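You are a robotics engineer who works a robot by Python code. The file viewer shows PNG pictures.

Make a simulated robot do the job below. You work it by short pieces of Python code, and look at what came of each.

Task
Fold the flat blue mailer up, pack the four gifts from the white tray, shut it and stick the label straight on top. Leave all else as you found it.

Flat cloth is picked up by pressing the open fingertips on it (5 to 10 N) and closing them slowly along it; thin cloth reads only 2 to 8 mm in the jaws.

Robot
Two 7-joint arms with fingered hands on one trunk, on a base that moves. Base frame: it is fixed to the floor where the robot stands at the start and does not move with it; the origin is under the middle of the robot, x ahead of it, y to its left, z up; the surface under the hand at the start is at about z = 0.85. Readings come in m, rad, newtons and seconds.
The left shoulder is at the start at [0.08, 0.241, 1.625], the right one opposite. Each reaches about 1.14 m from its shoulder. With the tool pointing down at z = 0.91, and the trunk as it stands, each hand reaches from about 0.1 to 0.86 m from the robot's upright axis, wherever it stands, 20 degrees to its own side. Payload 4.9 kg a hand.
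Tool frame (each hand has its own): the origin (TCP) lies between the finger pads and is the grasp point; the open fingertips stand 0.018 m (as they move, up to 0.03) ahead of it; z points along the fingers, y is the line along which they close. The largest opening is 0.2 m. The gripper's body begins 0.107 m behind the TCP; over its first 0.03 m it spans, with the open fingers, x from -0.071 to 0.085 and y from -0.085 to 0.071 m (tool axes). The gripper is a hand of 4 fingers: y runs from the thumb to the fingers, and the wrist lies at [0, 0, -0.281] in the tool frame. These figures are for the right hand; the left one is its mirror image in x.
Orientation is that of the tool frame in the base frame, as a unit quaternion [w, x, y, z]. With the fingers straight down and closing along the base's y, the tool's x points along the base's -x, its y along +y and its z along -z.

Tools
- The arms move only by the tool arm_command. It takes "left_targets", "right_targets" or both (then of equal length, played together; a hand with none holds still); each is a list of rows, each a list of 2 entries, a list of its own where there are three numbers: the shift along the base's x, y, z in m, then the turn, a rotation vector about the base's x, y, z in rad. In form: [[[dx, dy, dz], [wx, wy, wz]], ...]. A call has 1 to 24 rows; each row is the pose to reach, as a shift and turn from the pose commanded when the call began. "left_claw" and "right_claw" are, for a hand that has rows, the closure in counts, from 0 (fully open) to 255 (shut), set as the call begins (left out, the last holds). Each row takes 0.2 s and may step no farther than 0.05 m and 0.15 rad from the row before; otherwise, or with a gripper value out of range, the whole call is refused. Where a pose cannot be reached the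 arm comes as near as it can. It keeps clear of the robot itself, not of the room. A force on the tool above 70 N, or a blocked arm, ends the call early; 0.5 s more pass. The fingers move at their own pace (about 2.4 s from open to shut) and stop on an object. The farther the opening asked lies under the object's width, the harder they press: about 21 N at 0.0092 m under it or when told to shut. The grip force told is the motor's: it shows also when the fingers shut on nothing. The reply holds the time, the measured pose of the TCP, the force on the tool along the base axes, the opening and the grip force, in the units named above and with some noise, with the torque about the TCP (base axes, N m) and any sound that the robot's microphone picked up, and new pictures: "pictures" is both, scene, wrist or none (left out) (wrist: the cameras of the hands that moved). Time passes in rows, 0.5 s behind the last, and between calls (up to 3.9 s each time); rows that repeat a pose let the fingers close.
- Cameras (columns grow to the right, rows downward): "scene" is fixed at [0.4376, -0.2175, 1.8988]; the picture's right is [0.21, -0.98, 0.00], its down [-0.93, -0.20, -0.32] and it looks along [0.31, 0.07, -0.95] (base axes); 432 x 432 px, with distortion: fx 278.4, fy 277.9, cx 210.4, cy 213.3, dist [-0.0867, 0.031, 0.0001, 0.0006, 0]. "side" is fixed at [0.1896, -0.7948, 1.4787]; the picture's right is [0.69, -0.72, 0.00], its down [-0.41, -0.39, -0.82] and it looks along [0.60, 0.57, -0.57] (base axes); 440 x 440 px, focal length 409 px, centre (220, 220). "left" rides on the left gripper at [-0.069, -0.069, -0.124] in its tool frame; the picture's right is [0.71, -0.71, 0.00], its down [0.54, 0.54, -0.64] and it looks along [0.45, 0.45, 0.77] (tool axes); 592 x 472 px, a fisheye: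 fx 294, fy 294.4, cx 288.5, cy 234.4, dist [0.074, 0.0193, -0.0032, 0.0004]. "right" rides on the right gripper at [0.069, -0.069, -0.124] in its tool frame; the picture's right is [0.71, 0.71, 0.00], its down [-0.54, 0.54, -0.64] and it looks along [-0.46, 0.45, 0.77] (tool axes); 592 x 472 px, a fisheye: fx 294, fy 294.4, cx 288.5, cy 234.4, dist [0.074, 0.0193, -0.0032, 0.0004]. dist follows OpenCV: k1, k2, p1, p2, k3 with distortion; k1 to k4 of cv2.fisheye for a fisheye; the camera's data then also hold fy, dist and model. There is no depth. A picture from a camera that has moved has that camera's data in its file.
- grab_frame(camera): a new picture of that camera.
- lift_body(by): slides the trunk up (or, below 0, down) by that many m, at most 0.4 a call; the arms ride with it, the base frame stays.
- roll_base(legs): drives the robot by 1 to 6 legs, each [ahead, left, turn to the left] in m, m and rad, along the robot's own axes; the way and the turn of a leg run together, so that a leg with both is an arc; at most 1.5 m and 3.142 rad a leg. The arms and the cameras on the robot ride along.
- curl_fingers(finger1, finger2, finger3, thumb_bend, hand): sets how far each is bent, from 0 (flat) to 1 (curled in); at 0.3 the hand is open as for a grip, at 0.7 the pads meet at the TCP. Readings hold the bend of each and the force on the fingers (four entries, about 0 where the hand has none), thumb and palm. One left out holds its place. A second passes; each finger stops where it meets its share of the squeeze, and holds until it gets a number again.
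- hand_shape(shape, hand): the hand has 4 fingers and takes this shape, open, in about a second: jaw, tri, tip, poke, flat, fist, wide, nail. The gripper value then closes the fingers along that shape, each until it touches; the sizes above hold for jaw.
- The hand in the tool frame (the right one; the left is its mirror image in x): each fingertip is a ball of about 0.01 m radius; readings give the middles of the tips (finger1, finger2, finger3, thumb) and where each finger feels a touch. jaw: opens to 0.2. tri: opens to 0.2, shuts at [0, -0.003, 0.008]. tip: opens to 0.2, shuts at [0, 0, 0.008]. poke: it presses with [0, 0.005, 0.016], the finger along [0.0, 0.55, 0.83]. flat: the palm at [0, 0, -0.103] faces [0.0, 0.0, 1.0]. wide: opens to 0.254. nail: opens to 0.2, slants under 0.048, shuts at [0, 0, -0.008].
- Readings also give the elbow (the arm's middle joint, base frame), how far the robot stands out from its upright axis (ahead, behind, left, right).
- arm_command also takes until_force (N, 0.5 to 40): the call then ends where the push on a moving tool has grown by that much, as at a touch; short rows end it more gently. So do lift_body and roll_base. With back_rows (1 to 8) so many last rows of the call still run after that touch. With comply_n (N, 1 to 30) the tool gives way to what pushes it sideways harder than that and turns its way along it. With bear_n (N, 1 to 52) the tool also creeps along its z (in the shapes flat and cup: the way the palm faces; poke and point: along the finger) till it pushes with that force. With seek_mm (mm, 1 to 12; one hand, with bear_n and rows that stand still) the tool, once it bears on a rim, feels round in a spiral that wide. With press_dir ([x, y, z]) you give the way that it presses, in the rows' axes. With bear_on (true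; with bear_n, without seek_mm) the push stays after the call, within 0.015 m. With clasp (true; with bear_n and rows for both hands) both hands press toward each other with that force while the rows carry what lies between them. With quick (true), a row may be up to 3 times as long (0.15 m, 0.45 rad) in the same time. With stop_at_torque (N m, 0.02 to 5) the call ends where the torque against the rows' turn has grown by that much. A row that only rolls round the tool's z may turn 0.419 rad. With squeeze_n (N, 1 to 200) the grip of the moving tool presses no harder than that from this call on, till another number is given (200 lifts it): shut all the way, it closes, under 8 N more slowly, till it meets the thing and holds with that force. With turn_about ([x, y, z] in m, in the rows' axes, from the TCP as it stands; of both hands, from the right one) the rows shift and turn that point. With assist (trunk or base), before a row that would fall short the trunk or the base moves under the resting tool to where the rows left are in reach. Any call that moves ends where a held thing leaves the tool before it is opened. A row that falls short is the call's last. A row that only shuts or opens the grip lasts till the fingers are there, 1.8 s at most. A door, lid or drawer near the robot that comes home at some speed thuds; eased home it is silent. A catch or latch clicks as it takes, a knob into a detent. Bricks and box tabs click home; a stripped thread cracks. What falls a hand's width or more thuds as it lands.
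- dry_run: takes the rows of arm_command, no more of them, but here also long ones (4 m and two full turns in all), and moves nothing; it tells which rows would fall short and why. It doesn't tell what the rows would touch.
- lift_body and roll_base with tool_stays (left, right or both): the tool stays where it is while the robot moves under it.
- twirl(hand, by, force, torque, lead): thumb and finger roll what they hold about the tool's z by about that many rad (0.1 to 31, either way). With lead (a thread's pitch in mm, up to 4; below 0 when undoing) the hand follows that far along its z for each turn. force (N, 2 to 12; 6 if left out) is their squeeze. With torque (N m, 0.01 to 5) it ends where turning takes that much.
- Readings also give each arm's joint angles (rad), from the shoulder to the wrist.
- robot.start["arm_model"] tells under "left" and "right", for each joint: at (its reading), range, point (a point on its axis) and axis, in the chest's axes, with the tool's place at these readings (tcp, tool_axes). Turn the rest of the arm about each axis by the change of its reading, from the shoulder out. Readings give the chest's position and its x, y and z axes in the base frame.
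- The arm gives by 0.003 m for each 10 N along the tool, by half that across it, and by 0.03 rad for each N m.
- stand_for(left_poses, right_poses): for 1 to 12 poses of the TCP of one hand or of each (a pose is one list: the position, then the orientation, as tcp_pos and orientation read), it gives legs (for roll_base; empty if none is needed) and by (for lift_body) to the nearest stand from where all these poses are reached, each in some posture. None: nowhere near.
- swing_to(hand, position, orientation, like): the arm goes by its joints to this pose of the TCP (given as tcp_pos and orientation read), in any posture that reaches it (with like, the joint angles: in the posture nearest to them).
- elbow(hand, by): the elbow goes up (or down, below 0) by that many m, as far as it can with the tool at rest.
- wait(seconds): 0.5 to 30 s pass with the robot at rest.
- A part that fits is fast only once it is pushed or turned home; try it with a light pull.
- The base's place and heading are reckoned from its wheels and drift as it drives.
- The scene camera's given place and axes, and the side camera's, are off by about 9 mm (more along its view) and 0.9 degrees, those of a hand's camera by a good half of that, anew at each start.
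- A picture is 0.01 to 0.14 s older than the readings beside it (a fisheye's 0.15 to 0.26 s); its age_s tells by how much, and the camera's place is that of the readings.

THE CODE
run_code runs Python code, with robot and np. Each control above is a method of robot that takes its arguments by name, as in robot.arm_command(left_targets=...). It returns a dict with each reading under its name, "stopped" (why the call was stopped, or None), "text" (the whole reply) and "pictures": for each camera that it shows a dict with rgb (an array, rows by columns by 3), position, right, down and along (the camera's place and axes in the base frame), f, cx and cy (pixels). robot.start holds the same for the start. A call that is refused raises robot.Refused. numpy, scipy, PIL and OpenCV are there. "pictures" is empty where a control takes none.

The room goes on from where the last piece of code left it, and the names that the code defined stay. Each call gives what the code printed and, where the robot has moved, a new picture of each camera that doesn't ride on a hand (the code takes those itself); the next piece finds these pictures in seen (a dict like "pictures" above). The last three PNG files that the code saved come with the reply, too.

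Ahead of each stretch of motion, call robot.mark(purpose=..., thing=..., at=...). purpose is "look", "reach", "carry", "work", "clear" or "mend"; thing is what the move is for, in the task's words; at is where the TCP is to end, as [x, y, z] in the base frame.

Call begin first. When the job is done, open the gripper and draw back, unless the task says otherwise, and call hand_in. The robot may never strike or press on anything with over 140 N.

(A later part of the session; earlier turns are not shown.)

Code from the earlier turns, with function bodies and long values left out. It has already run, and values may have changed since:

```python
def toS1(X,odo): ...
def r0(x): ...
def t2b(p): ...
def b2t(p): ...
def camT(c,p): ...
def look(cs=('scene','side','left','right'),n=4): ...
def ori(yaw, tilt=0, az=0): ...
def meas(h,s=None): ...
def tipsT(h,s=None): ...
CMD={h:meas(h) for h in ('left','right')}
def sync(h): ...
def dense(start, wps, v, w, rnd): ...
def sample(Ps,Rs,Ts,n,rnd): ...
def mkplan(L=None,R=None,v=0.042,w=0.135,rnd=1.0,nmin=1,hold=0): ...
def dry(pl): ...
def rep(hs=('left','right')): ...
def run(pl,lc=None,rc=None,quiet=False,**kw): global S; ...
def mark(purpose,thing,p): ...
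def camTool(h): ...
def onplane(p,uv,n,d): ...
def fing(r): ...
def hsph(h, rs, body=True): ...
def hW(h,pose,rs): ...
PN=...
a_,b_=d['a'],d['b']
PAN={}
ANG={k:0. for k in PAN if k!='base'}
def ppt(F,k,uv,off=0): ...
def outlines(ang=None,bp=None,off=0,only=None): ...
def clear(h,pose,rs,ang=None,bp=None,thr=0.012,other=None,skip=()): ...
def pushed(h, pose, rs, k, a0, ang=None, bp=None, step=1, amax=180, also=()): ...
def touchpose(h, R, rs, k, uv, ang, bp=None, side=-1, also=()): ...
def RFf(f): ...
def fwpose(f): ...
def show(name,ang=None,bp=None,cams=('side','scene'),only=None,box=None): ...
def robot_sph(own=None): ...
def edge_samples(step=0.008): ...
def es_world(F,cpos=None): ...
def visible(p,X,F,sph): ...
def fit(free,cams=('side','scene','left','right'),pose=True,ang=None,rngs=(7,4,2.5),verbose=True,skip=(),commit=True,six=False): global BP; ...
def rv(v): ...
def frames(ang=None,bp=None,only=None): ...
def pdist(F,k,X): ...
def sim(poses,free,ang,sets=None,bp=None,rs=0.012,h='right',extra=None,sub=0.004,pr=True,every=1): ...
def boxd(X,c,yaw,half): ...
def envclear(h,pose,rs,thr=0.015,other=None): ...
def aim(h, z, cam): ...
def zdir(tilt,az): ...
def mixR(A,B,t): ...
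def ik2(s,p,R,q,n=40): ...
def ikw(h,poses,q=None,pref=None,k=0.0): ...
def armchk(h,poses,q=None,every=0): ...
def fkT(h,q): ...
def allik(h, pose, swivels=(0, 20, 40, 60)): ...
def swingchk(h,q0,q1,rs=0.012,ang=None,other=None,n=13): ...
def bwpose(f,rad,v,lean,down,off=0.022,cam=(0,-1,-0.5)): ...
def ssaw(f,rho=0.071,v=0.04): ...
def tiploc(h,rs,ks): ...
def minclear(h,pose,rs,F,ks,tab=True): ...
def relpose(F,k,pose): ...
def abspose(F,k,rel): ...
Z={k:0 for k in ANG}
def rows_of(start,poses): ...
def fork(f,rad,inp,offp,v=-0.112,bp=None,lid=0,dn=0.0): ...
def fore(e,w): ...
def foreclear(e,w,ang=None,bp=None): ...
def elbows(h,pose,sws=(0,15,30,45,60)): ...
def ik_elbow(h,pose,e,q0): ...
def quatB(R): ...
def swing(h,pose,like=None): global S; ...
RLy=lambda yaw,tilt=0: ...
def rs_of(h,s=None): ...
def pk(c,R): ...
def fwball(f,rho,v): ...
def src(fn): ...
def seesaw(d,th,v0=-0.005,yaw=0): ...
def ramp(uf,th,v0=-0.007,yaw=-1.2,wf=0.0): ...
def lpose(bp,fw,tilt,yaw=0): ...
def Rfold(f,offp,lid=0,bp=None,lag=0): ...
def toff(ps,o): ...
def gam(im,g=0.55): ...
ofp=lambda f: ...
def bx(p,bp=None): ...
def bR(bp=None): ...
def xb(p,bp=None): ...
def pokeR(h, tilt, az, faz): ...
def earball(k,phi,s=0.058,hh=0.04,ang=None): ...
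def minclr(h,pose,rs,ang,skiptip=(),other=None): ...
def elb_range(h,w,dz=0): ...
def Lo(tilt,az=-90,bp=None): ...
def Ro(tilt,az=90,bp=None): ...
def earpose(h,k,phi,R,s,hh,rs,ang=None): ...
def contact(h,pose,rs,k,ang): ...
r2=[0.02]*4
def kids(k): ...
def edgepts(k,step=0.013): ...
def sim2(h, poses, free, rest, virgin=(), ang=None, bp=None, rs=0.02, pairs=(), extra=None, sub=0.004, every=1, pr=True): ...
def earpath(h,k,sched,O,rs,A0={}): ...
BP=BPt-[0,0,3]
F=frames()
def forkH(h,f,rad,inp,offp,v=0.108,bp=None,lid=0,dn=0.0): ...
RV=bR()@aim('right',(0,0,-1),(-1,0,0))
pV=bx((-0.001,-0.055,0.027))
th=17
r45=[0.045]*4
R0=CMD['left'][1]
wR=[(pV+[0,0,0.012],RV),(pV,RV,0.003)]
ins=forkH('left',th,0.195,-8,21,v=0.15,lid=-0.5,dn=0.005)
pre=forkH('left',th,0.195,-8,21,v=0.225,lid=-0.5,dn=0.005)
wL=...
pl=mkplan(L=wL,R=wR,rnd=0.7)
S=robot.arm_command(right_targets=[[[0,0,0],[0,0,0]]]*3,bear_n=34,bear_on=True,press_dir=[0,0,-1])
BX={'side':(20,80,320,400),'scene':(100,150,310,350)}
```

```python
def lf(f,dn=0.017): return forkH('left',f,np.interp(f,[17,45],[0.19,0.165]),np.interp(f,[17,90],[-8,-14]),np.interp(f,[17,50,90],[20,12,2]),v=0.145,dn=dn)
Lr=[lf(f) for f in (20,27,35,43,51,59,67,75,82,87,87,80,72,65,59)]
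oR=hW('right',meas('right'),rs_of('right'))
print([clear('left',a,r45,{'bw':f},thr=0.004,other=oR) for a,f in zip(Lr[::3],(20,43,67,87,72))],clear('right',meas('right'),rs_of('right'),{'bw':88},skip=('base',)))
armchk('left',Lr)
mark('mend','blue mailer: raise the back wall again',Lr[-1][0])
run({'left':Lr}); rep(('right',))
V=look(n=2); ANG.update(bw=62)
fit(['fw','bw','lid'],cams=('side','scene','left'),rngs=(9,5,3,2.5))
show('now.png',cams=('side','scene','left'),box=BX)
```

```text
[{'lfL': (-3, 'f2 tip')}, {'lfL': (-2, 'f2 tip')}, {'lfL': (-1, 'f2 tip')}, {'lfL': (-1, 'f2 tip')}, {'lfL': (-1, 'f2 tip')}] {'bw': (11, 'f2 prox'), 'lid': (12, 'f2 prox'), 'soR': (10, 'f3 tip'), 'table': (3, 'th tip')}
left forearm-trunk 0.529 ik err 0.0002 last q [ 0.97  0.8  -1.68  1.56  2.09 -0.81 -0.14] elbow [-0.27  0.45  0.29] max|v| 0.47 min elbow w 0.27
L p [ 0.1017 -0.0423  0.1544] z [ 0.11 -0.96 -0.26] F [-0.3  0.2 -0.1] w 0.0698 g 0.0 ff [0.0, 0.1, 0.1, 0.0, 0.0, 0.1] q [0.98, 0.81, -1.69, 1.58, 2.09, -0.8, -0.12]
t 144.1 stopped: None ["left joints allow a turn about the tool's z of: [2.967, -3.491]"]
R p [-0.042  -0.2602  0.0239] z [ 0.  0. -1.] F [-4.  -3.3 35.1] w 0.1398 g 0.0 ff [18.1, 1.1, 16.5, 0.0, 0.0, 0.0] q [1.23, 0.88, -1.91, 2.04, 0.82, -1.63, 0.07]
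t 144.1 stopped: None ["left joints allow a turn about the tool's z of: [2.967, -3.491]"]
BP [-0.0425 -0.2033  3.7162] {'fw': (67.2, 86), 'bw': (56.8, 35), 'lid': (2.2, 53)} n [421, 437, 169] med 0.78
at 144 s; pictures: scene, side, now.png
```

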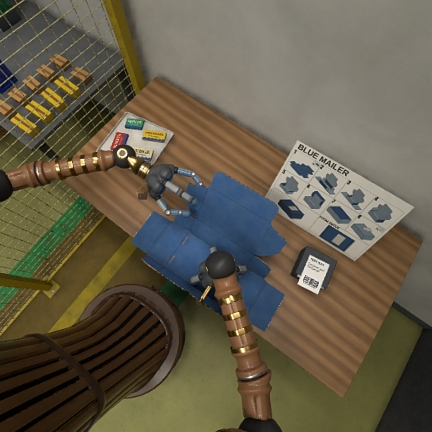

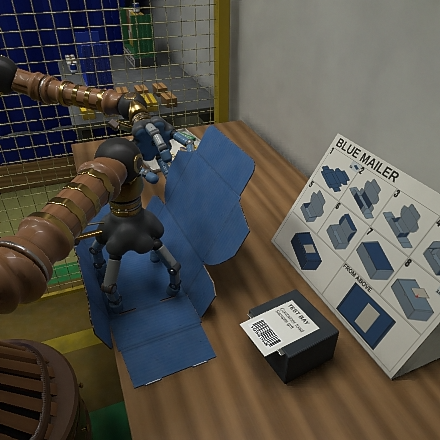

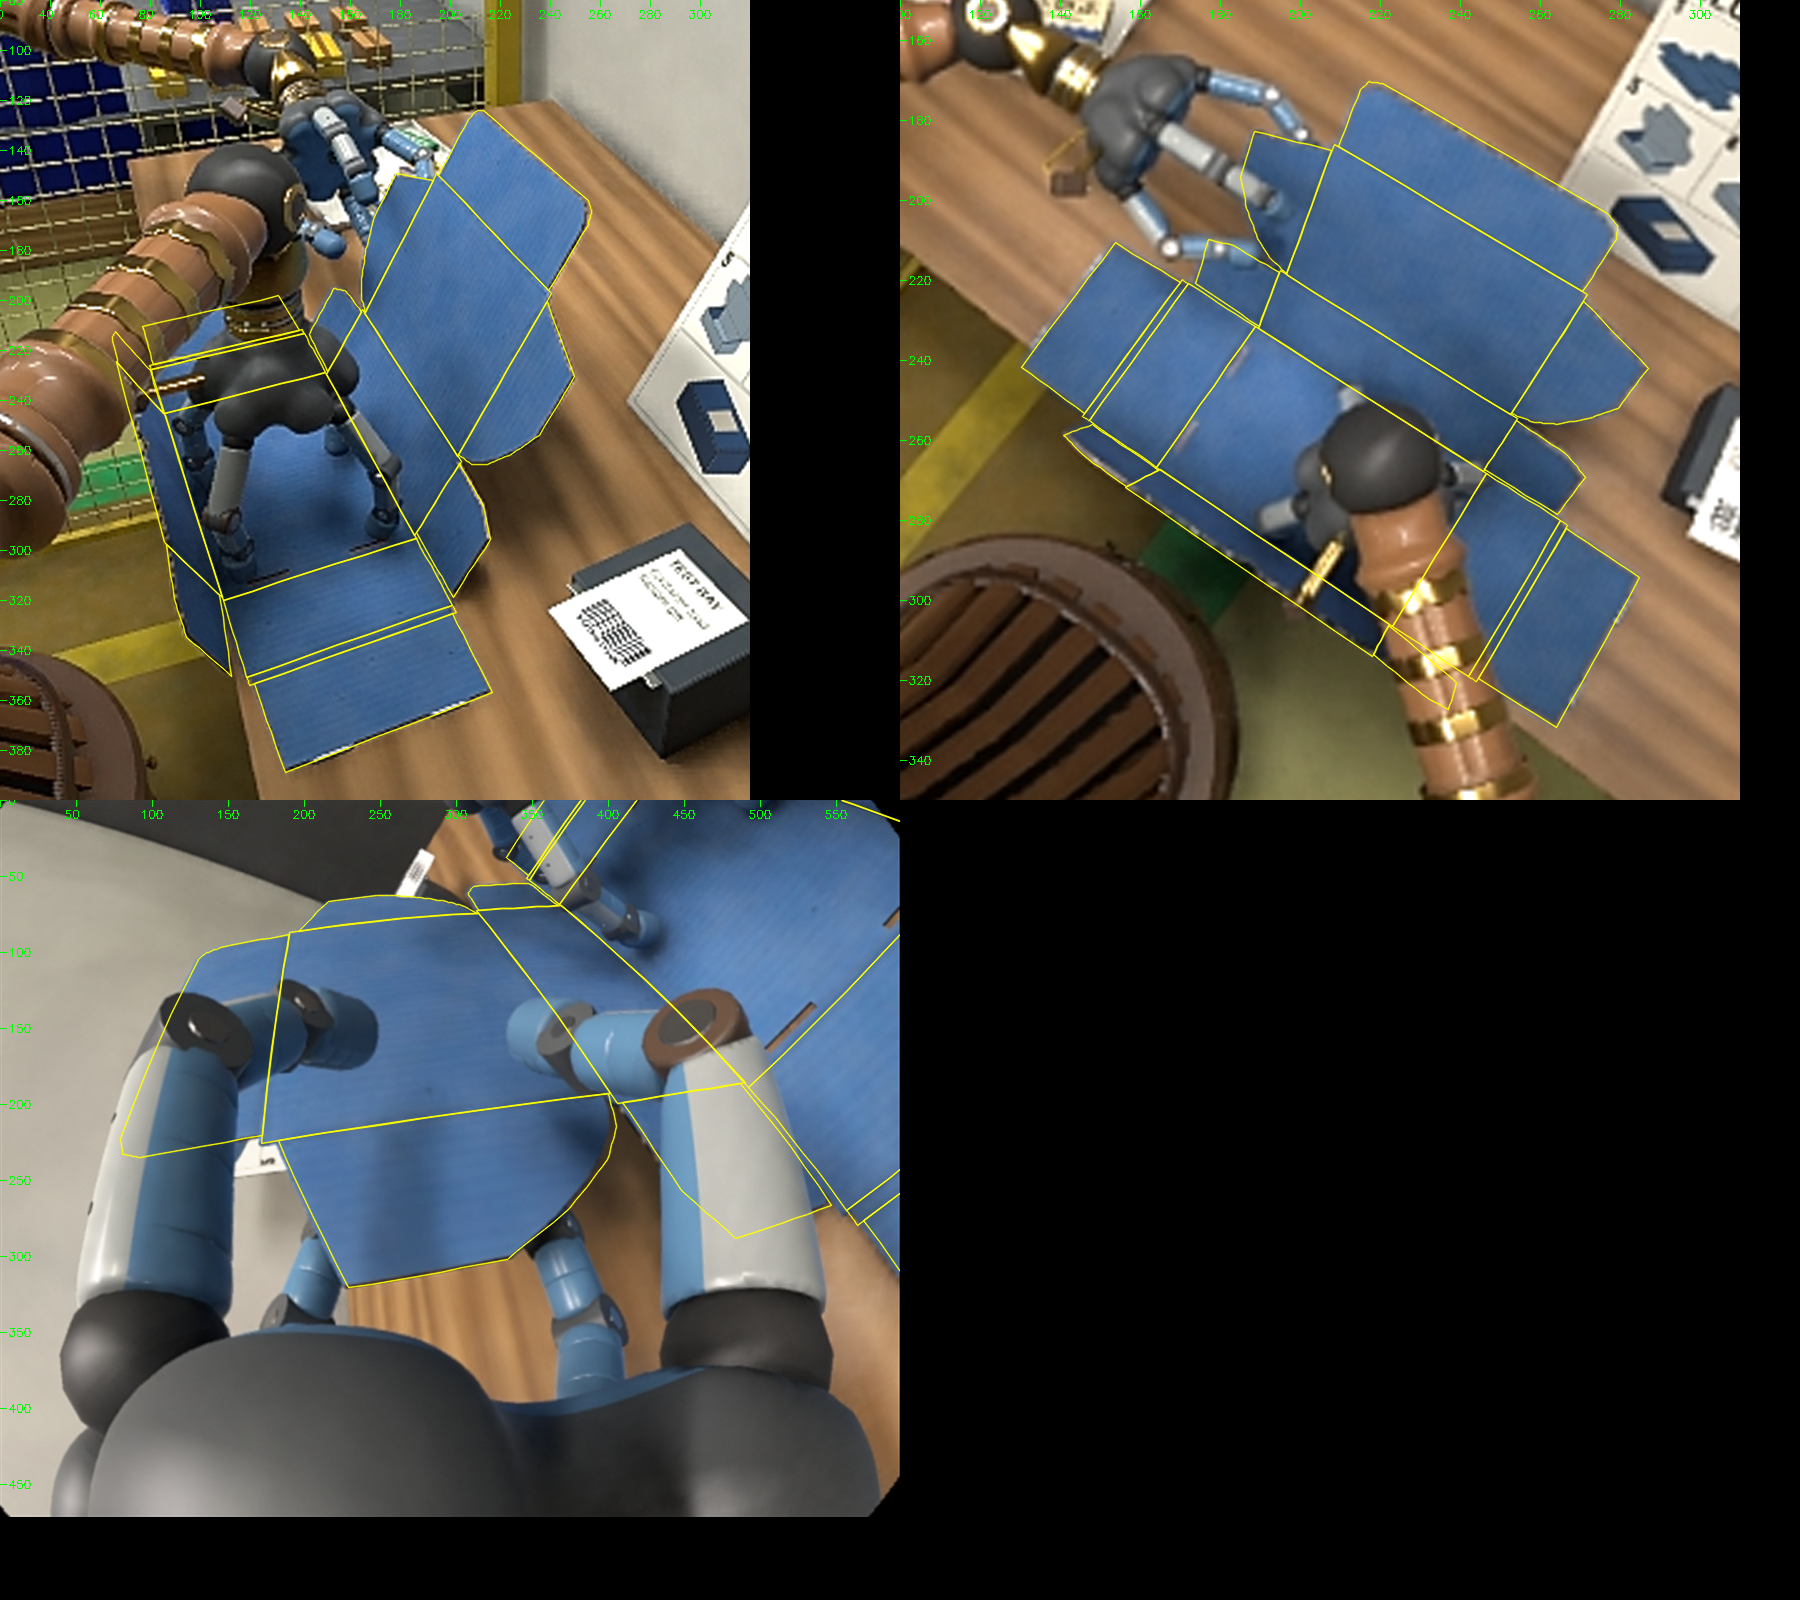

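```python
Lr=[lf(f) for f in (55,51,48)]
run({'left':Lr})
V=look(n=2); ANG.update(bw=52,lid=1)
fit(['bw','lid'],cams=('side','scene','left'),pose=False,rngs=(9,5,3,2.5))
show('now.png',cams=('side','left'),box=BX); print(clear('left',meas('left'),rs_of('left'),thr=0.03))
```

```text
L p [ 0.1256 -0.0428  0.1352] z [ 0.1  -0.96 -0.28] F [0.2 0.1 0.1] w 0.0698 g 0.0 ff [0.0, 0.2, 0.1, 0.0, 0.1, 0.0] q [0.9, 0.83, -1.66, 1.47, 2.14, -0.81, 0.0]
t 145.2 stopped: None ["left joints allow a turn about the tool's z of: [3.142, -3.316]"]
BP [-0.0425 -0.2033  3.7162] {'bw': (46.4, 30), 'lid': (1.4, 59)} n [420, 450, 152] med 0.70
{'lid': (12, 'f2 tip'), 'lfL': (-2, 'f2 tip')}
at 145 s; pictures: scene, side, now.png
```

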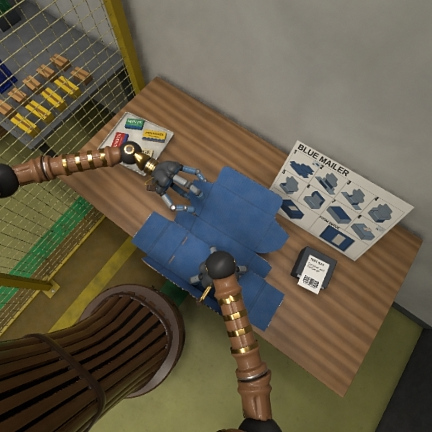

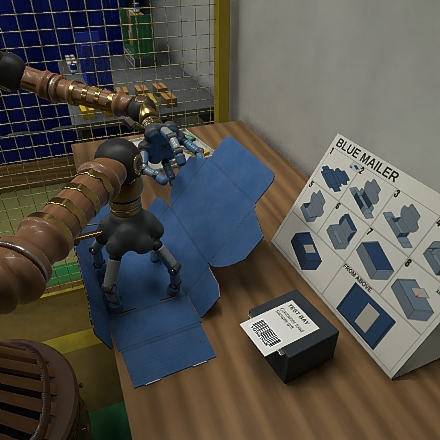

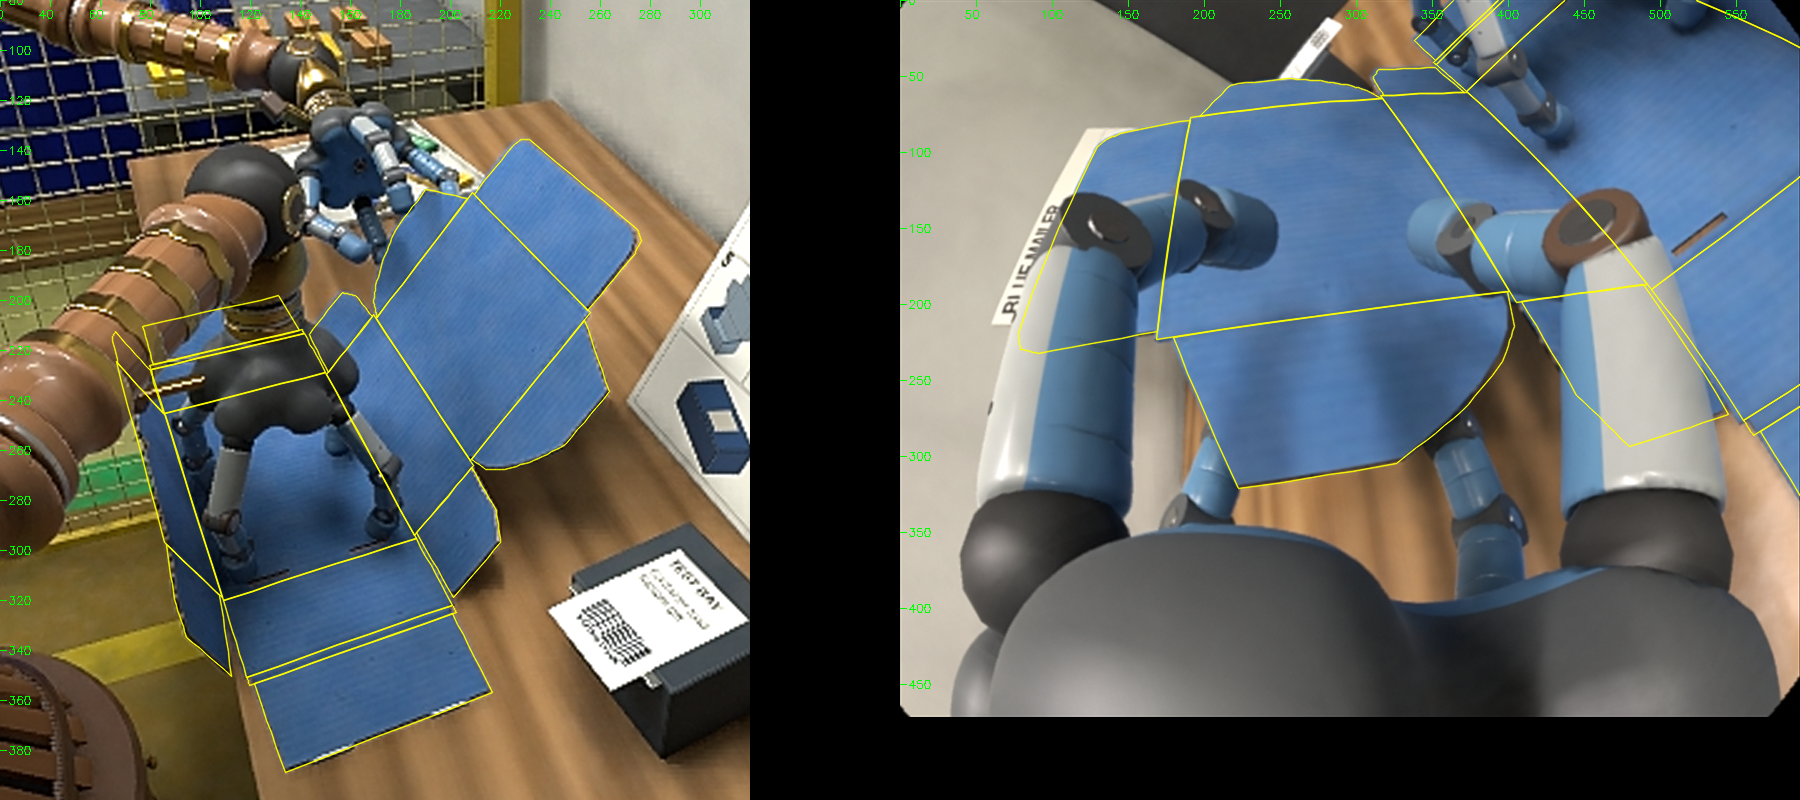

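```python
def Rfw(tilt,az=0,bp=None): return bR(bp)@aim('right',zdir(tilt,az),(-np.cos(np.radians(az)),-np.sin(np.radians(az)),0))
vR=0.055
for az in (0,20):
    RP={f:(lambda R:(touchpose('right',R,r2,'fw',(-b_-0.056,vR),{**Z,'fw':f},BP),R))(Rfw(np.interp(f,[70,120,150],[18,26,30]),az)) for f in (70,80,90,100,110,120,130,140,150)}
    print({f:xb(RP[f][0]).round(3).tolist() for f in RP})
    st=(RP[80][0]+bR()@[-0.022,0,0.008],RP[70][1])
    pl=mkplan(R=[(CMD['right'][0]+[0,0.01,0.05],None),(bx((-0.07,0.03,0.125)),mixR(RV,st[1],0.5)),(bx((-0.155,0.05,0.11)),st[1]),st]+[RP[f] for f in RP if f>=80])
    armchk('right',pl['right'],every=3); dry(pl)
```

```text
{70: [-0.143, 0.055, 0.047], 80: [-0.128, 0.055, 0.058], 90: [-0.113, 0.055, 0.065], 100: [-0.1, 0.055, 0.068], 110: [-0.088, 0.055, 0.069], 120: [-0.076, 0.055, 0.068], 130: [-0.064, 0.055, 0.063], 140: [-0.053, 0.055, 0.057], 150: [-0.044, 0.055, 0.048]}
right forearm-trunk 0.310 ik err 0.0001 last q [ 1.23  0.87 -2.32  2.34  0.09 -1.5   0.52] elbow [-0.34 -0.56  0.3 ] max|v| 0.57 min elbow w 0.30
   [ 1.2   0.89 -1.86  2.09  0.84 -1.68  0.12] [-0.31 -0.57  0.32] [-0.05 -0.25  0.34] 0.0
   [ 1.2   0.86 -1.97  2.41  0.66 -1.8   0.36] [-0.32 -0.56  0.3 ] [-0.16 -0.19  0.39] 0.0001
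   [ 1.28  0.88 -2.37  2.52  0.26 -1.7   0.55] [-0.35 -0.57  0.3 ] [-0.28 -0.17  0.35] 0.0
   [ 1.23  0.87 -2.32  2.34  0.09 -1.5   0.52] [-0.34 -0.56  0.3 ] [-0.23 -0.16  0.29] 0.0
10 rows: every row is in reach
right fingertips at the last pose, as now bent (base frame): [[0.533, -0.024, 0.85], [0.624, -0.058, 0.904], [0.585, -0.163, 0.905], [0.493, -0.129, 0.849]]
{70: [-0.154, 0.054, 0.043], 80: [-0.136, 0.054, 0.057], 90: [-0.12, 0.054, 0.065], 100: [-0.104, 0.054, 0.069], 110: [-0.091, 0.054, 0.071], 120: [-0.078, 0.054, 0.069], 130: [-0.066, 0.054, 0.066], 140: [-0.054, 0.054, 0.059], 150: [-0.045, 0.054, 0.05]}
right forearm-trunk 0.328 ik err 0.0000 last q [ 1.33  0.95 -2.33  2.35  0.22 -1.25  0.15] elbow [-0.36 -0.6   0.32] max|v| 0.60 min elbow w 0.32
   [ 1.2   0.89 -1.86  2.08  0.84 -1.68  0.1 ] [-0.31 -0.57  0.32] [-0.05 -0.25  0.34] 0.0
   [ 1.21  0.9  -1.95  2.38  0.74 -1.73  0.19] [-0.31 -0.57  0.32] [-0.15 -0.2   0.39] 0.0
   [ 1.33  0.96 -2.35  2.56  0.37 -1.56  0.22] [-0.36 -0.6   0.33] [-0.27 -0.2   0.36] 0.0
   [ 1.33  0.96 -2.34  2.42  0.27 -1.36  0.17] [-0.36 -0.6   0.33] [-0.24 -0.2   0.32] 0.0
11 rows: every row is in reach
right fingertips at the last pose, as now bent (base frame): [[0.51, -0.037, 0.852], [0.607, -0.038, 0.906], [0.606, -0.149, 0.907], [0.508, -0.149, 0.851]]
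at 145 s; pictures: scene, side
```

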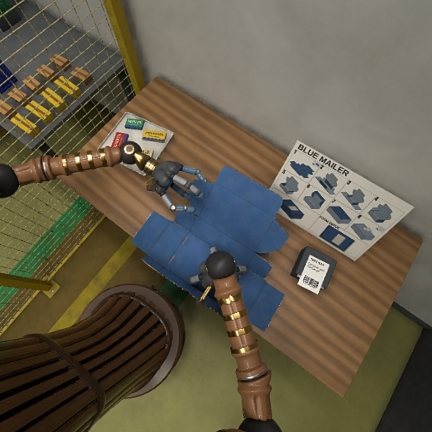

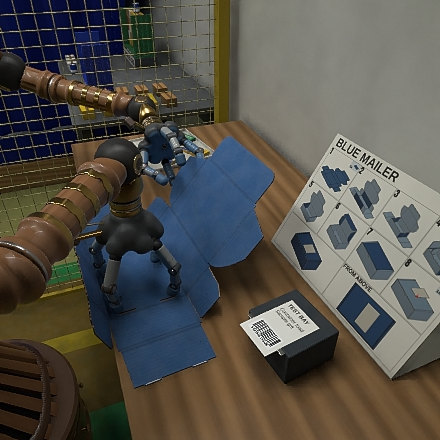

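```python
def earpin(h,k,phi,s_,hh,inp,offp,ang,camside=-1,bp=None):
    # pinch on an ear; inp: 0 = from the top along the hinge, 90 = from the free end; offp>0: body on the outer side
    sg=-1 if k[0]=='f' else 1; sv=1 if k[2]=='L' else -1
    F=frames({**ang,k:phi},bp); i,o=np.radians([inp,offp])
    z=np.array([-sg*np.cos(i)*np.cos(o),-sv*np.sin(i)*np.cos(o),np.sin(o)])
    Q=aim(h,z,(0,0,camside)); return abspose(F,k,(np.array([sg*(b_+hh),sv*(0.1273+s_),0])-0.008*Q[:,2],Q))
def mind(h,pose,rs,ang,k,other=None,bp=None):
    L=hW(h,pose,rs); F=frames(ang,bp); best=(9,None,None)
    for kk in PAN:
        dd=pdist(F,kk,L[:,:3])-L[:,3]
        if kk==k: dd=np.where((L[:,4]%3==2)&(L[:,4]<12),9,dd+0.005)
        i=dd.argmin()
        if dd[i]<best[0]: best=(dd[i],kk,PN[int(L[i,4])])
    if other is not None:
        dd=np.linalg.norm(L[:,None,:3]-other[None,:,:3],axis=2)-L[:,None,3]-other[None,:,3]
        if dd.min()-0.01<best[0]: best=(dd.min()-0.01,'other','')
    return best
oR=hW('right',(bx((0,-0.07,0.024)),RV),[0.08]*4)
for k,A0 in (('beL',{'bw':80,'fw':82,'feL':83,'lid':0}),('feL',{'bw':75,'fw':84,'lid':0,'beL':0})):
  for phi in (0,45,90,120,135,145,152):
    res=[]
    for s_,hh in ((0.058,0.05),(0.064,0.048)):
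      for inp in (-15,0,15,30,45,60,75):
        for offp in (-20,-10,0,10,20,26):
            c=mind('left',earpin('left',k,phi,s_,hh,inp,offp,A0),[0.017]*4,{**A0,k:phi},k,oR); res.append((round(c[0]*1000),s_,inp,offp,c[1],c[2]))
    res.sort(key=lambda a:-a[0]); print(k,phi,res[:5])
```

```text
beL 0 [(23, 0.058, 60, 0, 'beL', 'f1 mid'), (23, 0.064, 60, 0, 'beL', 'f3 mid'), (22, 0.064, 45, 0, 'beL', 'f3 mid'), (21, 0.058, 45, 0, 'beL', 'f3 mid'), (21, 0.058, 60, -10, 'beL', 'f1 mid')]
beL 45 [(23, 0.058, 60, 0, 'beL', 'f1 mid'), (23, 0.064, 60, 0, 'beL', 'th mid'), (22, 0.064, 45, 0, 'beL', 'th mid'), (21, 0.058, 60, -10, 'beL', 'f1 mid'), (21, 0.058, 60, 10, 'beL', 'f2 mid')]
beL 90 [(15, 0.058, 15, 10, 'feL', 'f1 tip'), (14, 0.058, 15, 0, 'feL', 'f1 tip'), (14, 0.058, 30, 20, 'feL', 'f1 tip'), (13, 0.058, 15, -10, 'feL', 'f1 tip'), (13, 0.058, 15, 20, 'beL', 'f3 mid')]
beL 120 [(11, 0.064, 30, 10, 'feL', 'f1 prox'), (10, 0.058, 30, 10, 'feL', 'f1 prox'), (6, 0.064, 15, 20, 'feL', 'f1 prox'), (5, 0.058, 15, 20, 'lid', 'f3 prox'), (4, 0.064, 15, 10, 'lid', 'f3 prox')]
beL 135 [(12, 0.058, 30, 26, 'other', ''), (8, 0.064, 30, 26, 'other', ''), (5, 0.064, 15, 26, 'lid', 'f3 prox'), (1, 0.058, 15, 26, 'lid', 'f3 prox'), (0, 0.064, 15, 20, 'lid', 'f3 prox')]
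beL 145 [(-2, 0.064, 15, 26, 'lid', 'f3 prox'), (-5, 0.058, 15, 26, 'lid', 'f3 prox'), (-8, 0.064, 15, 20, 'lid', 'f3 prox'), (-11, 0.058, 15, 20, 'lid', 'f3 prox'), (-13, 0.058, 30, 26, 'other', '')]
beL 152 [(-7, 0.064, 15, 26, 'lid', 'f3 prox'), (-10, 0.058, 15, 26, 'lid', 'f3 prox'), (-13, 0.058, 0, 26, 'lid', 'f3 prox'), (-13, 0.064, 15, 20, 'lid', 'f3 prox'), (-14, 0.058, -15, 26, 'lfL', 'f3 prox')]
feL 0 [(23, 0.058, 60, 0, 'feL', 'f3 mid'), (23, 0.064, 60, 0, 'feL', 'f1 mid'), (22, 0.064, 45, 0, 'feL', 'f1 mid'), (21, 0.058, 45, 0, 'feL', 'f2 mid'), (21, 0.058, 60, -10, 'feL', 'th mid')]
feL 45 [(23, 0.058, 60, 0, 'feL', 'th mid'), (23, 0.064, 60, 0, 'feL', 'f1 mid'), (22, 0.064, 45, 0, 'feL', 'f1 mid'), (21, 0.058, 45, 0, 'feL', 'f1 mid'), (21, 0.058, 60, 10, 'feL', 'f3 mid')]
feL 90 [(20, 0.058, 30, 0, 'feL', 'f2 mid'), (19, 0.058, 15, 0, 'feL', 'f1 mid'), (19, 0.064, 30, 0, 'tk', 'wrist'), (18, 0.064, 15, 0, 'feL', 'f1 mid'), (17, 0.058, 30, -10, 'feL', 'f1 mid')]
feL 120 [(15, 0.058, 30, 10, 'other', ''), (15, 0.064, 15, 10, 'feL', 'f2 mid'), (13, 0.058, 15, 10, 'fw', 'f2 tip'), (13, 0.058, 15, 20, 'feL', 'f2 mid'), (13, 0.064, 30, 10, 'other', '')]
feL 135 [(11, 0.064, 15, 20, 'fw', 'f2 tip'), (10, 0.058, 15, 26, 'fw', 'f2 tip'), (10, 0.064, 15, 26, 'feL', 'f2 mid'), (7, 0.058, 15, 20, 'fw', 'f2 tip'), (6, 0.064, 0, 26, 'feL', 'f2 mid')]
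feL 145 [(6, 0.064, 15, 26, 'fw', 'f2 tip'), (3, 0.058, 15, 26, 'fw', 'f2 tip'), (0, 0.058, 15, 20, 'fw', 'f2 tip'), (0, 0.064, 0, 26, 'fw', 'f2 tip'), (0, 0.064, 15, 20, 'other', '')]
feL 152 [(-3, 0.058, 15, 26, 'fw', 'f2 tip'), (-4, 0.064, 15, 26, 'other', ''), (-5, 0.058, 15, 20, 'fw', 'f2 tip'), (-5, 0.064, 0, 26, 'fw', 'f2 tip'), (-7, 0.058, 0, 26, 'fw', 'f2 tip')]
at 145 s; pictures: none, as the robot has not moved
```

```python
sync('left'); ANG.update(bw=47,lid=0)
PL1=forkH('left',48,0.106,-12,10,v=0.107,dn=0.003)
RP={f:(lambda R:(touchpose('right',R,r2,'fw',(-b_-0.056,vR),{**Z,'fw':f},BP),R))(Rfw(np.interp(f,[70,120,150],[18,26,30]),0)) for f in (70,80,90,100,110,120,130,140,145,150,155)}
st=(RP[80][0]+bR()@[-0.027,0,0.004],RP[70][1])
wR=[(CMD['right'][0]+[0,0.003,0.03],None,0.02),(bx((-0.015,-0.02,0.10)),mixR(RV,st[1],0.2),0.03),(bx((-0.07,0.03,0.125)),mixR(RV,st[1],0.5),0.03),(bx((-0.155,0.05,0.115)),st[1],0.03),st+(0.025,)]
pl=mkplan(L=[(forkH('left',49,0.125,-12,11,v=0.125,dn=0.006)[0],PL1[1]),PL1],R=wR,rnd=0.7)
for i,(a,b) in enumerate(zip(pl['left'],pl['right'])):
    rr=max(0.02,0.08-0.008*(i+1)); rl=max(0.028,0.045-0.008*(i+1))
    print(xb(b[0]).round(3),clear('right',b,[rr]*4,{'bw':50},thr=0.01),'|',clear('left',a,[rl]*4,{'bw':49},thr=0.004,other=hW('right',b,[rr]*4)),envclear('left',a,[rl]*4))
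dry(pl)
```

```text
[-0.002 -0.053  0.042] {} | {'lfL': (-1, 'f3 tip')} {}
[-0.004 -0.046  0.062] {} | {'lfL': (-5, 'f3 tip')} {}
[-0.01  -0.031  0.084] {} | {'lid': (4, 'f2 tip'), 'lfL': (-5, 'f3 tip')} {}
[-0.022 -0.015  0.101] {} | {'lid': (3, 'f2 tip'), 'lfL': (-4, 'f3 tip')} {}
[-0.04   0.003  0.111] {} | {'lid': (1, 'f2 tip'), 'lfL': (-3, 'f3 tip')} {}
[-0.06  0.02  0.12] {} | {'lid': (1, 'f2 tip'), 'lfL': (-2, 'f3 tip')} {}
[-0.082  0.032  0.123] {} | {'lid': (1, 'f2 tip'), 'lfL': (-1, 'f3 tip')} {}
[-0.109  0.039  0.12 ] {} | {'lid': (1, 'f2 tip'), 'lfL': (0, 'f3 tip')} {}
[-0.136  0.046  0.117] {} | {'lid': (2, 'f2 tip'), 'lfL': (1, 'f3 tip')} {}
[-0.153  0.05   0.107] {} | {'lid': (3, 'f3 tip'), 'lfL': (2, 'f3 tip')} {}
[-0.155  0.053  0.085] {} | {'lid': (3, 'f3 tip'), 'lfL': (4, 'f3 tip')} {}
[-0.155  0.055  0.062] {'fw': (9, 'f2 tip')} | {} {}
12 rows: right hand would fall short: row 10 (row 10: joint 4 at its end (1 is at the shoulder); short by 0.011 m and 0.017 rad; another posture of the arm reaches the last pose; with assist the robot looks for a place from which the rows are in reach)
left fingertips at the last pose, as now bent (base frame): [[0.75, -0.122, 0.976], [0.798, -0.128, 0.935], [0.765, -0.101, 0.889], [0.717, -0.095, 0.929]]
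right fingertips at the last pose, as now bent (base frame): [[0.424, 0.017, 0.874], [0.524, -0.02, 0.907], [0.484, -0.125, 0.908], [0.384, -0.088, 0.873]]
at 145 s; pictures: scene, side
```

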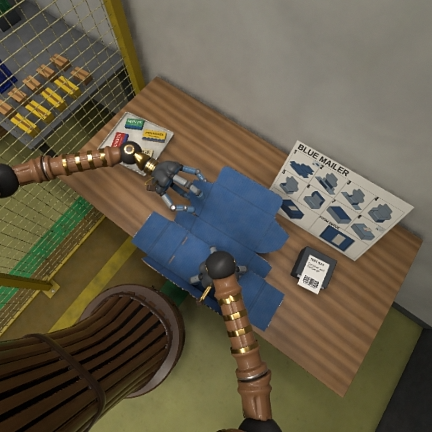

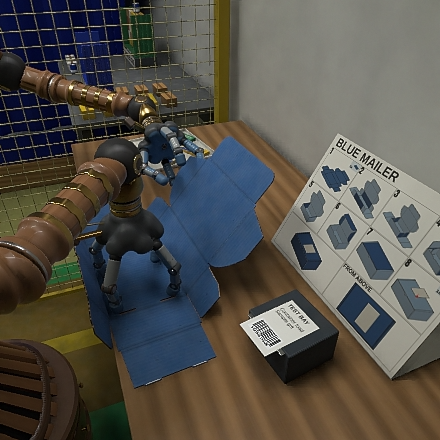

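```python
st=(RP[80][0]+bR()@[-0.027,0,0.002],Rfw(16))
wR=[(CMD['right'][0]+[0,0.003,0.03],None,0.02),(bx((-0.015,-0.02,0.095)),RV,0.03),(bx((-0.07,0.03,0.118)),Rfw(3),0.03),(bx((-0.15,0.055,0.11)),Rfw(7),0.03),st+(0.025,)]
pl=mkplan(L=[(forkH('left',49,0.125,-12,11,v=0.125,dn=0.004)[0],PL1[1]),PL1],R=wR,rnd=0.7)
print([clear('right',b,[max(0.02,0.08-0.008*(i+1))]*4,{'bw':50},thr=0.008) for i,b in enumerate(pl['right'])])
o=armchk('right',pl['right']); print(max(a[0][3] for a in o))
r_=robot.dry_run(**{h+'_targets':rows_of(CMD[h],pl[h]) for h in pl}); print(r_['text'][:200])
if 'short' not in r_['text']:
    mark('mend','blue mailer: take both long walls to crease them again',st[0])
    run(pl,lc=208,rc=230)
    run({'left':[CMD['left']]*2},lc=255,squeeze_n=20)
    V=look(n=2)
    fit(['fw','bw','lid'],cams=('side','scene','left'),rngs=(7,5,3,2.5))
    show('now.png',cams=('side','scene','left','right'),box=BX)
    print(S['left_fingertips'],relpose(frames(),'lid',meas('left'))[0],xb(meas('right')[0]),CMD['right'][0],meas('right')[0])
```

```text
[{}, {}, {}, {}, {}, {}, {}, {}, {}, {}, {}]
right forearm-trunk 0.309 ik err 0.0000 last q [ 1.26  0.89 -2.39  2.49  0.29 -1.67  0.57] elbow [-0.35 -0.57  0.3 ] max|v| 0.57 min elbow w 0.29
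2.5050986912763564
every row is in reach
left fingertips at the last pose, as now bent (base frame): [[0.75, -0.122, 0.976], [0.798, -0.128, 0.935], [0.765, -0.101, 0.889], [0.717, -0.095, 0.929]]
right fingertips at th
L p [ 0.1019 -0.0758  0.0867] z [ 0.05 -0.96 -0.28] F [ 0.3 -0.1  0.2] w 0.0369 g 0.0 ff [0.0, 0.1, 0.1, 0.0, 0.0, 0.0] q [0.84, 0.76, -1.68, 1.4, 2.14, -0.82, -0.08]
R p [-0.2021 -0.1578  0.0481] z [ 0.27  0.02 -0.96] F [0.5 0.6 0.4] w 0.02 g 0.1 ff [0.0, 0.0, 0.0, 0.0, 0.0, 0.0] q [1.18, 0.96, -2.41, 2.48, 0.3, -1.64, 0.69]
t 148.6 stopped: None ["left joints allow a turn about the tool's z of: [2.967, -3.491]", "right joints allow a turn about the tool's z of: [2.793, -4.538]"]
L p [ 0.101  -0.0766  0.086 ] z [ 0.05 -0.96 -0.28] F [ 0.5 -0.3 -0.1] w 0.008 g 17.3 ff [19.8, 11.6, 15.6, 0.0, 19.7, 0.0] q [0.84, 0.76, -1.68, 1.4, 2.14, -0.82, -0.08]
t 150.5 stopped: None ["left joints allow a turn about the tool's z of: [2.967, -3.491]"]
BP [-0.0476 -0.205   6.6663] {'fw': (69.8, 106), 'bw': (45.0, 67), 'lid': (-0.9, 56)} n [583, 551, 152] med 0.74
[[-0.0089, 0.0024, 0.0066], [0.0016, 0.0152, 0.005], [0.0129, 0.0022, 0.0071], [0.0, -0.0092, 0.0059]] [0.19858763 0.11032273 0.00325319] [-0.14802035  0.06483566  0.04800009] [-0.20051629 -0.15840218  0.06028166] [-0.20209675 -0.15778198  0.04800009]
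at 151 s; pictures: scene, side, now.png
```

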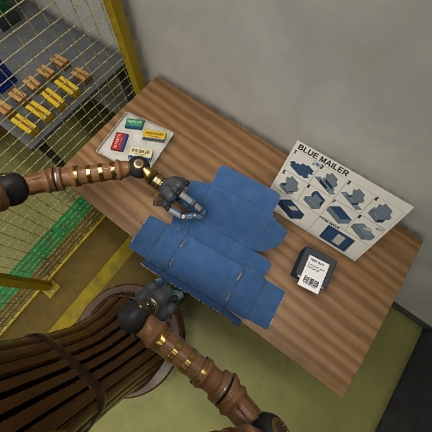

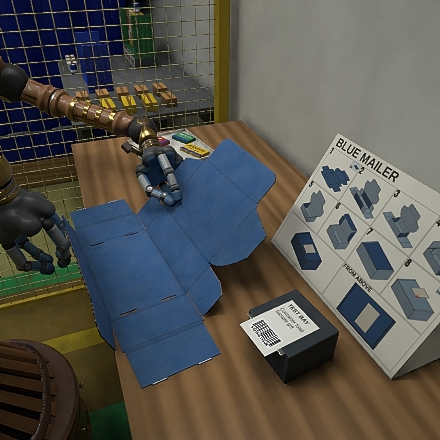

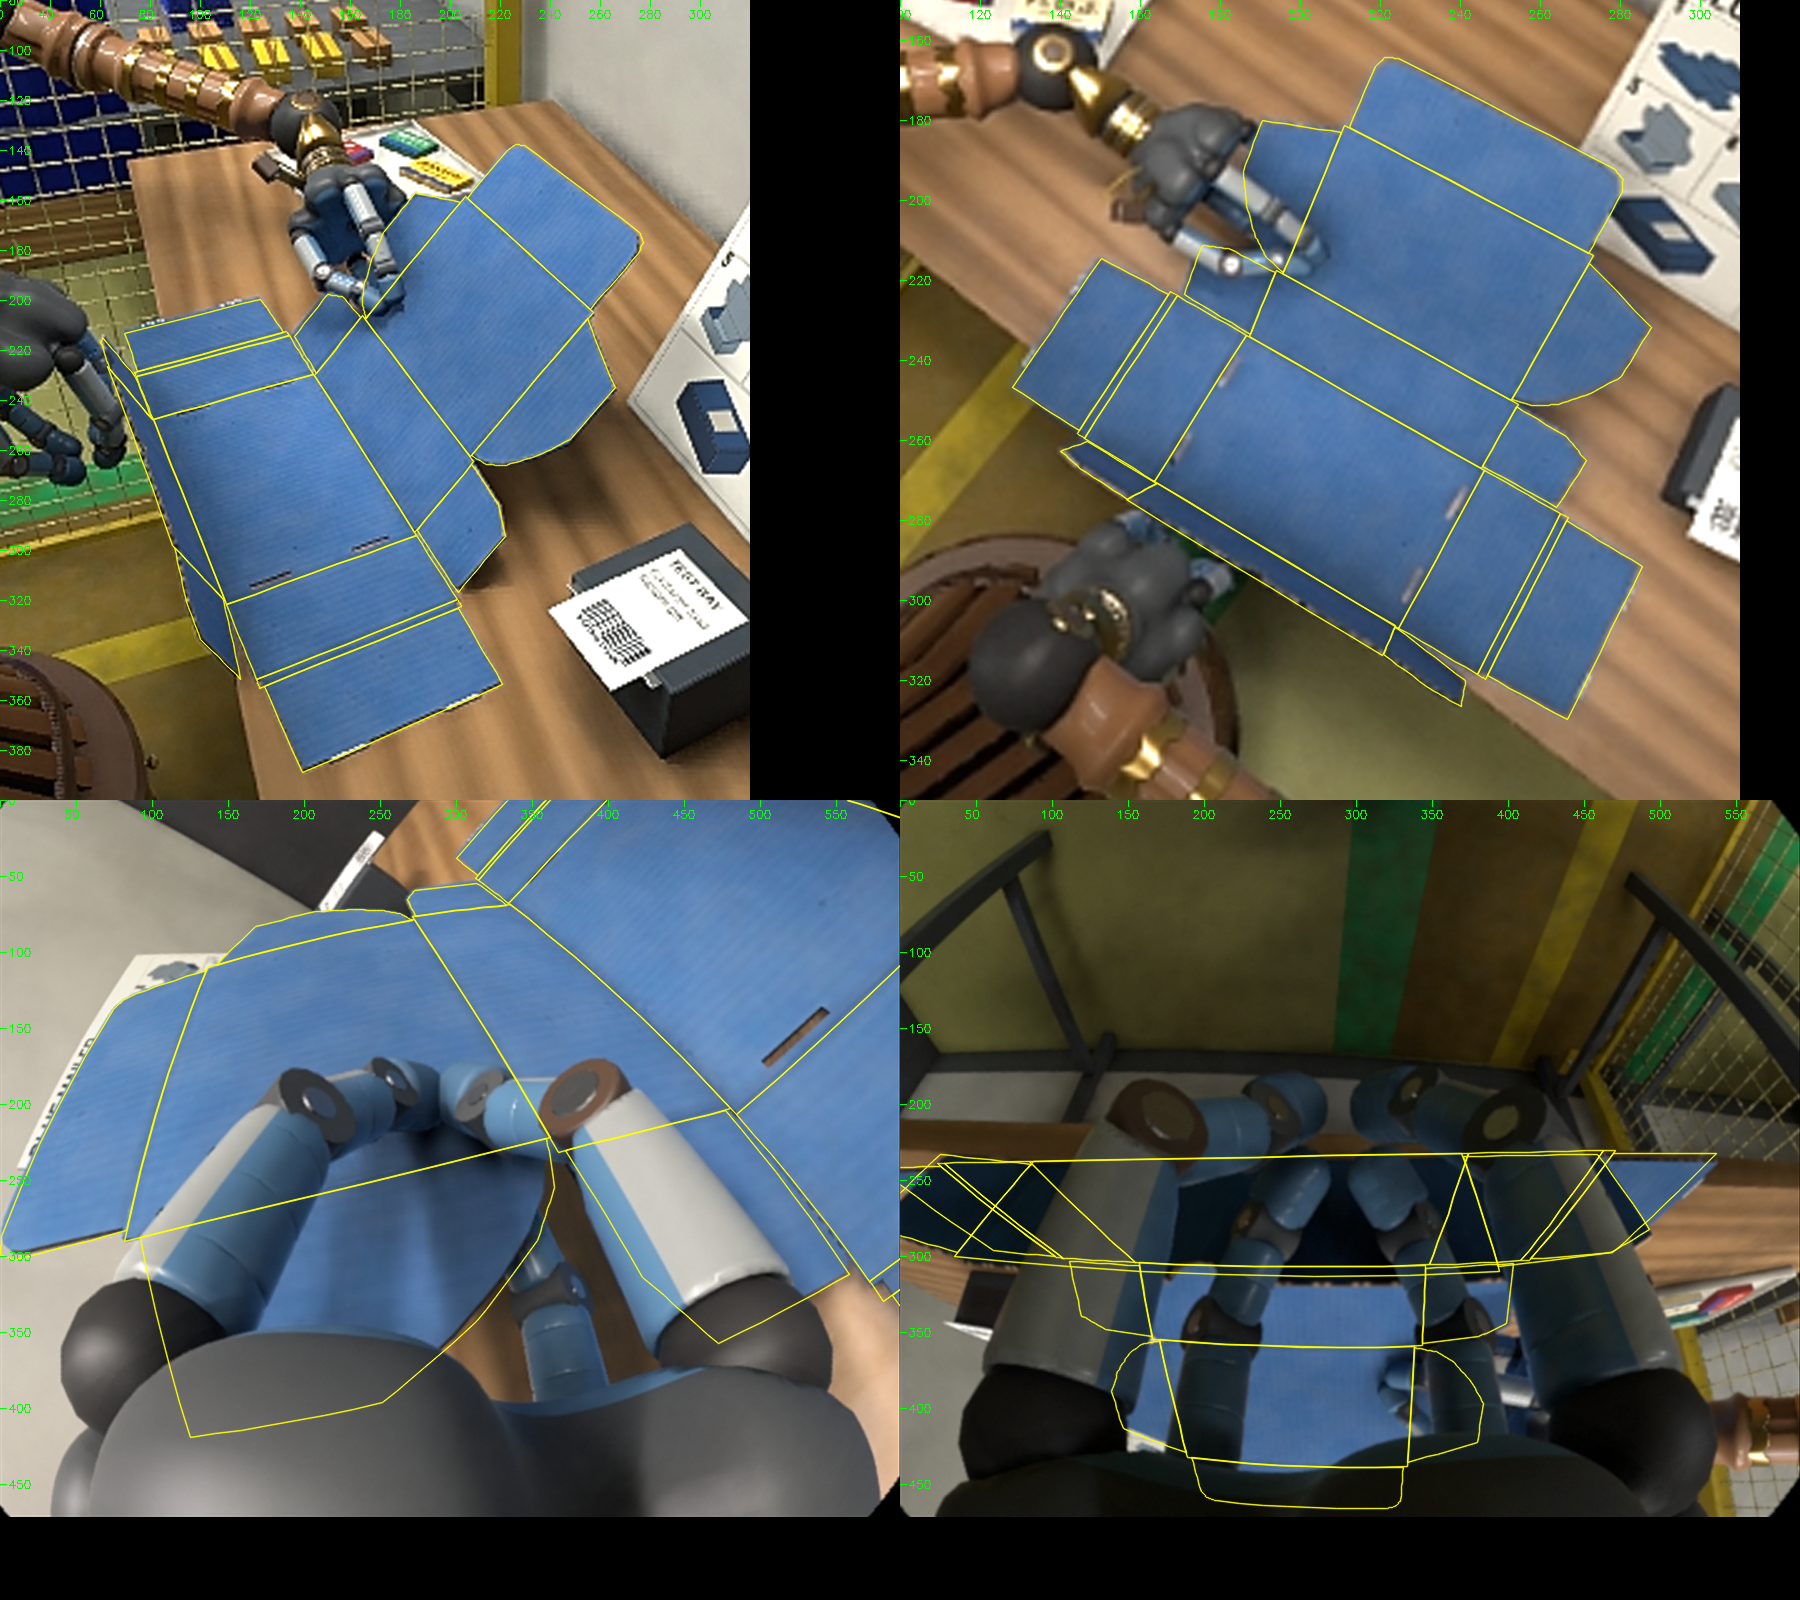

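```python
sync('right'); sync('left')
class Pin:
    def __init__(s,h,k,F=None):
        F=F or frames(); s.h=h; s.k=k; p,R=meas(h); s.cT=np.array(S[h+'_fingertips']).mean(0); s.C=p+R@s.cT
        s.cl=F[k][0].T@(s.C-F[k][1]); s.Q=F[k][0].T@R; s.off=np.degrees(np.arcsin(-s.Q[2,2]))
    def lid(s,f,offp,lid=0,bp=None,lag=0):
        Ff=frames({**Z,'bw':f,'lid':lid},bp); sg=1 if s.h=='right' else -1
        Q=Ff['lid'][0]@rv((0,np.radians(lag),0))@rv((np.radians(sg*(s.off-offp)),0,0))@s.Q
        return (ppt(Ff,'lid',s.cl[:2])-Q@s.cT,Q)
ANG.update(lid=0,bw=44.3); PN_=Pin('left','lid'); print(PN_.cl,PN_.off,PN_.C)
th0=np.degrees(np.arcsin((PN_.C[2]-0.0015)/(PN_.cl[0]-b_))); Ft=frames({'bw':th0},np.array([0,0,BP[2]])); BPf=np.r_[(PN_.C-ppt(Ft,'lid',PN_.cl[:2]))[:2],BP[2]]; print(th0,BPf,BP)
BPf=(BPf+BP)/2
RP={f:(lambda R:(touchpose('right',R,r2,'fw',(-b_-0.055,vR),{**Z,'fw':f},BPf),R))(Rfw(np.interp(f,[70,120,150],[16,25,30]),0,BPf)) for f in (80,90,100,110,120,130,140,145,150,153)}
ofp=lambda f: np.interp(f,[44,90,125,149],[PN_.off,0,-10,-21])
Rr=[toff(RP[80],[-0.008,0,0.0]),toff(RP[90],[-0.004,0,0.001]),toff(RP[100],[-0.002,0,0]),toff(RP[110],[0,0,-0.002]),toff(RP[120],[0,0,-0.002]),toff(RP[130],[0,0,-0.003]),toff(RP[140],[0,0,-0.004]),toff(RP[145],[-0.001,0,-0.004]),toff(RP[150],[-0.002,0,-0.003]),toff(RP[153],[-0.003,0,-0.002])]
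fs=[th0]*7+[th0+2,51,57,64,71,78,85,92,99,105,110]
Lr=[PN_.lid(f,ofp(f),bp=BPf,lag=1) for f in fs]; Rr+=[Rr[-1]]*(len(Lr)-len(Rr))
print(CMD['left'][0],Lr[0][0],CMD['right'][0],Rr[0][0])
print(clear('right',Rr[-1],r2,{**Z,'fw':152,'bw':113},BPf,thr=0.03,other=hW('left',Lr[-1],[0.015]*4),skip=('fw','base','feL')))
pl={'left':Lr,'right':Rr}; dry(pl)
```

```text
[0.19830922 0.10459357 0.00042504] 9.08146548442351 [ 0.1040976  -0.08196635  0.08313405]
44.509502961773315 [-0.04754951 -0.20499595  6.66631573] [-0.04755059 -0.20499608  6.66631573]
[ 0.1010472  -0.07655472  0.08600009] [ 0.10109228 -0.07654286  0.08602565] [-0.20209675 -0.15778198  0.04800009] [-0.19036995 -0.16537898  0.05703013]
{'table': (18, 'f1 tip'), 'other': (27, 'f2 prox', 'f1 tip')}
18 rows: every row is in reach
left fingertips at the last pose, as now bent (base frame): [[0.634, -0.071, 0.962], [0.648, -0.076, 0.971], [0.654, -0.076, 0.955], [0.64, -0.069, 0.949]]
right fingertips at the last pose, as now bent (base frame): [[0.543, -0.078, 0.878], [0.565, -0.085, 0.892], [0.557, -0.111, 0.892], [0.534, -0.104, 0.878]]
at 151 s; pictures: scene, side
```

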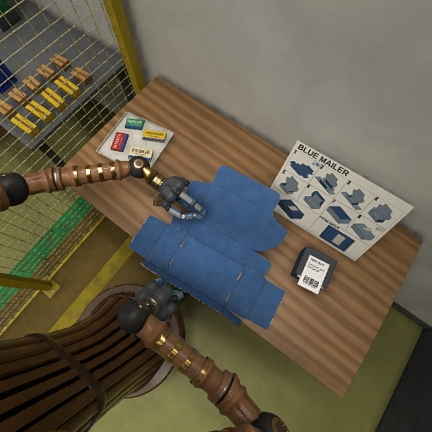

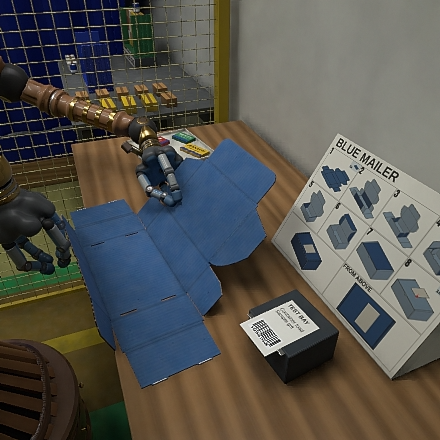

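```python
mark('mend','blue mailer: crease the front and back walls again',Lr[-1][0])
run(pl)
V=look(n=2); BP=np.r_[BPf,0,0,0]; ANG.update(fw=150,bw=113,lid=-3,tk=0,feL=-20,feR=-20)
fit(['fw','bw','lid','feL','feR'],six=True,rngs=(10,7,4,2.5))
show('now.png',cams=('side','scene','left','right'),box=BX)
```

```text
L p [-0.0197 -0.0909  0.1107] z [ 0.11 -0.96 -0.25] F [ 4.2 -0.1 -2.3] w 0.0072 g 20.3 ff [26.0, 11.0, 26.0, 0.0, 25.1, 0.0] q [1.27, 0.61, -1.96, 1.8, 1.79, -0.76, -1.01]
R p [-0.0983 -0.1554  0.0472] z [ 0.51  0.06 -0.86] F [-2.6 -1.2  9.8] w 0.0206 g 0.0 ff [0.0, 7.9, 2.0, 0.1, 0.0, 0.0] q [1.15, 0.99, -2.38, 2.37, 0.09, -1.46, 0.65]
t 154.6 stopped: None ["left joints allow a turn about the tool's z of: [1.92, -4.712]", "right joints allow a turn about the tool's z of: [2.967, -4.363]"]
BP [-2.7200e-02 -2.0530e-01  8.9462e+00  6.7000e-03 -3.1170e-01 -1.6556e+00] {'fw': (144.0, 118), 'bw': (118.4, 81), 'lid': (-2.0, 51), 'feL': (-15.1, 43), 'feR': (-15.4, 86)} n [444, 371, 270, 95] med 0.68
at 155 s; pictures: scene, side, now.png
```

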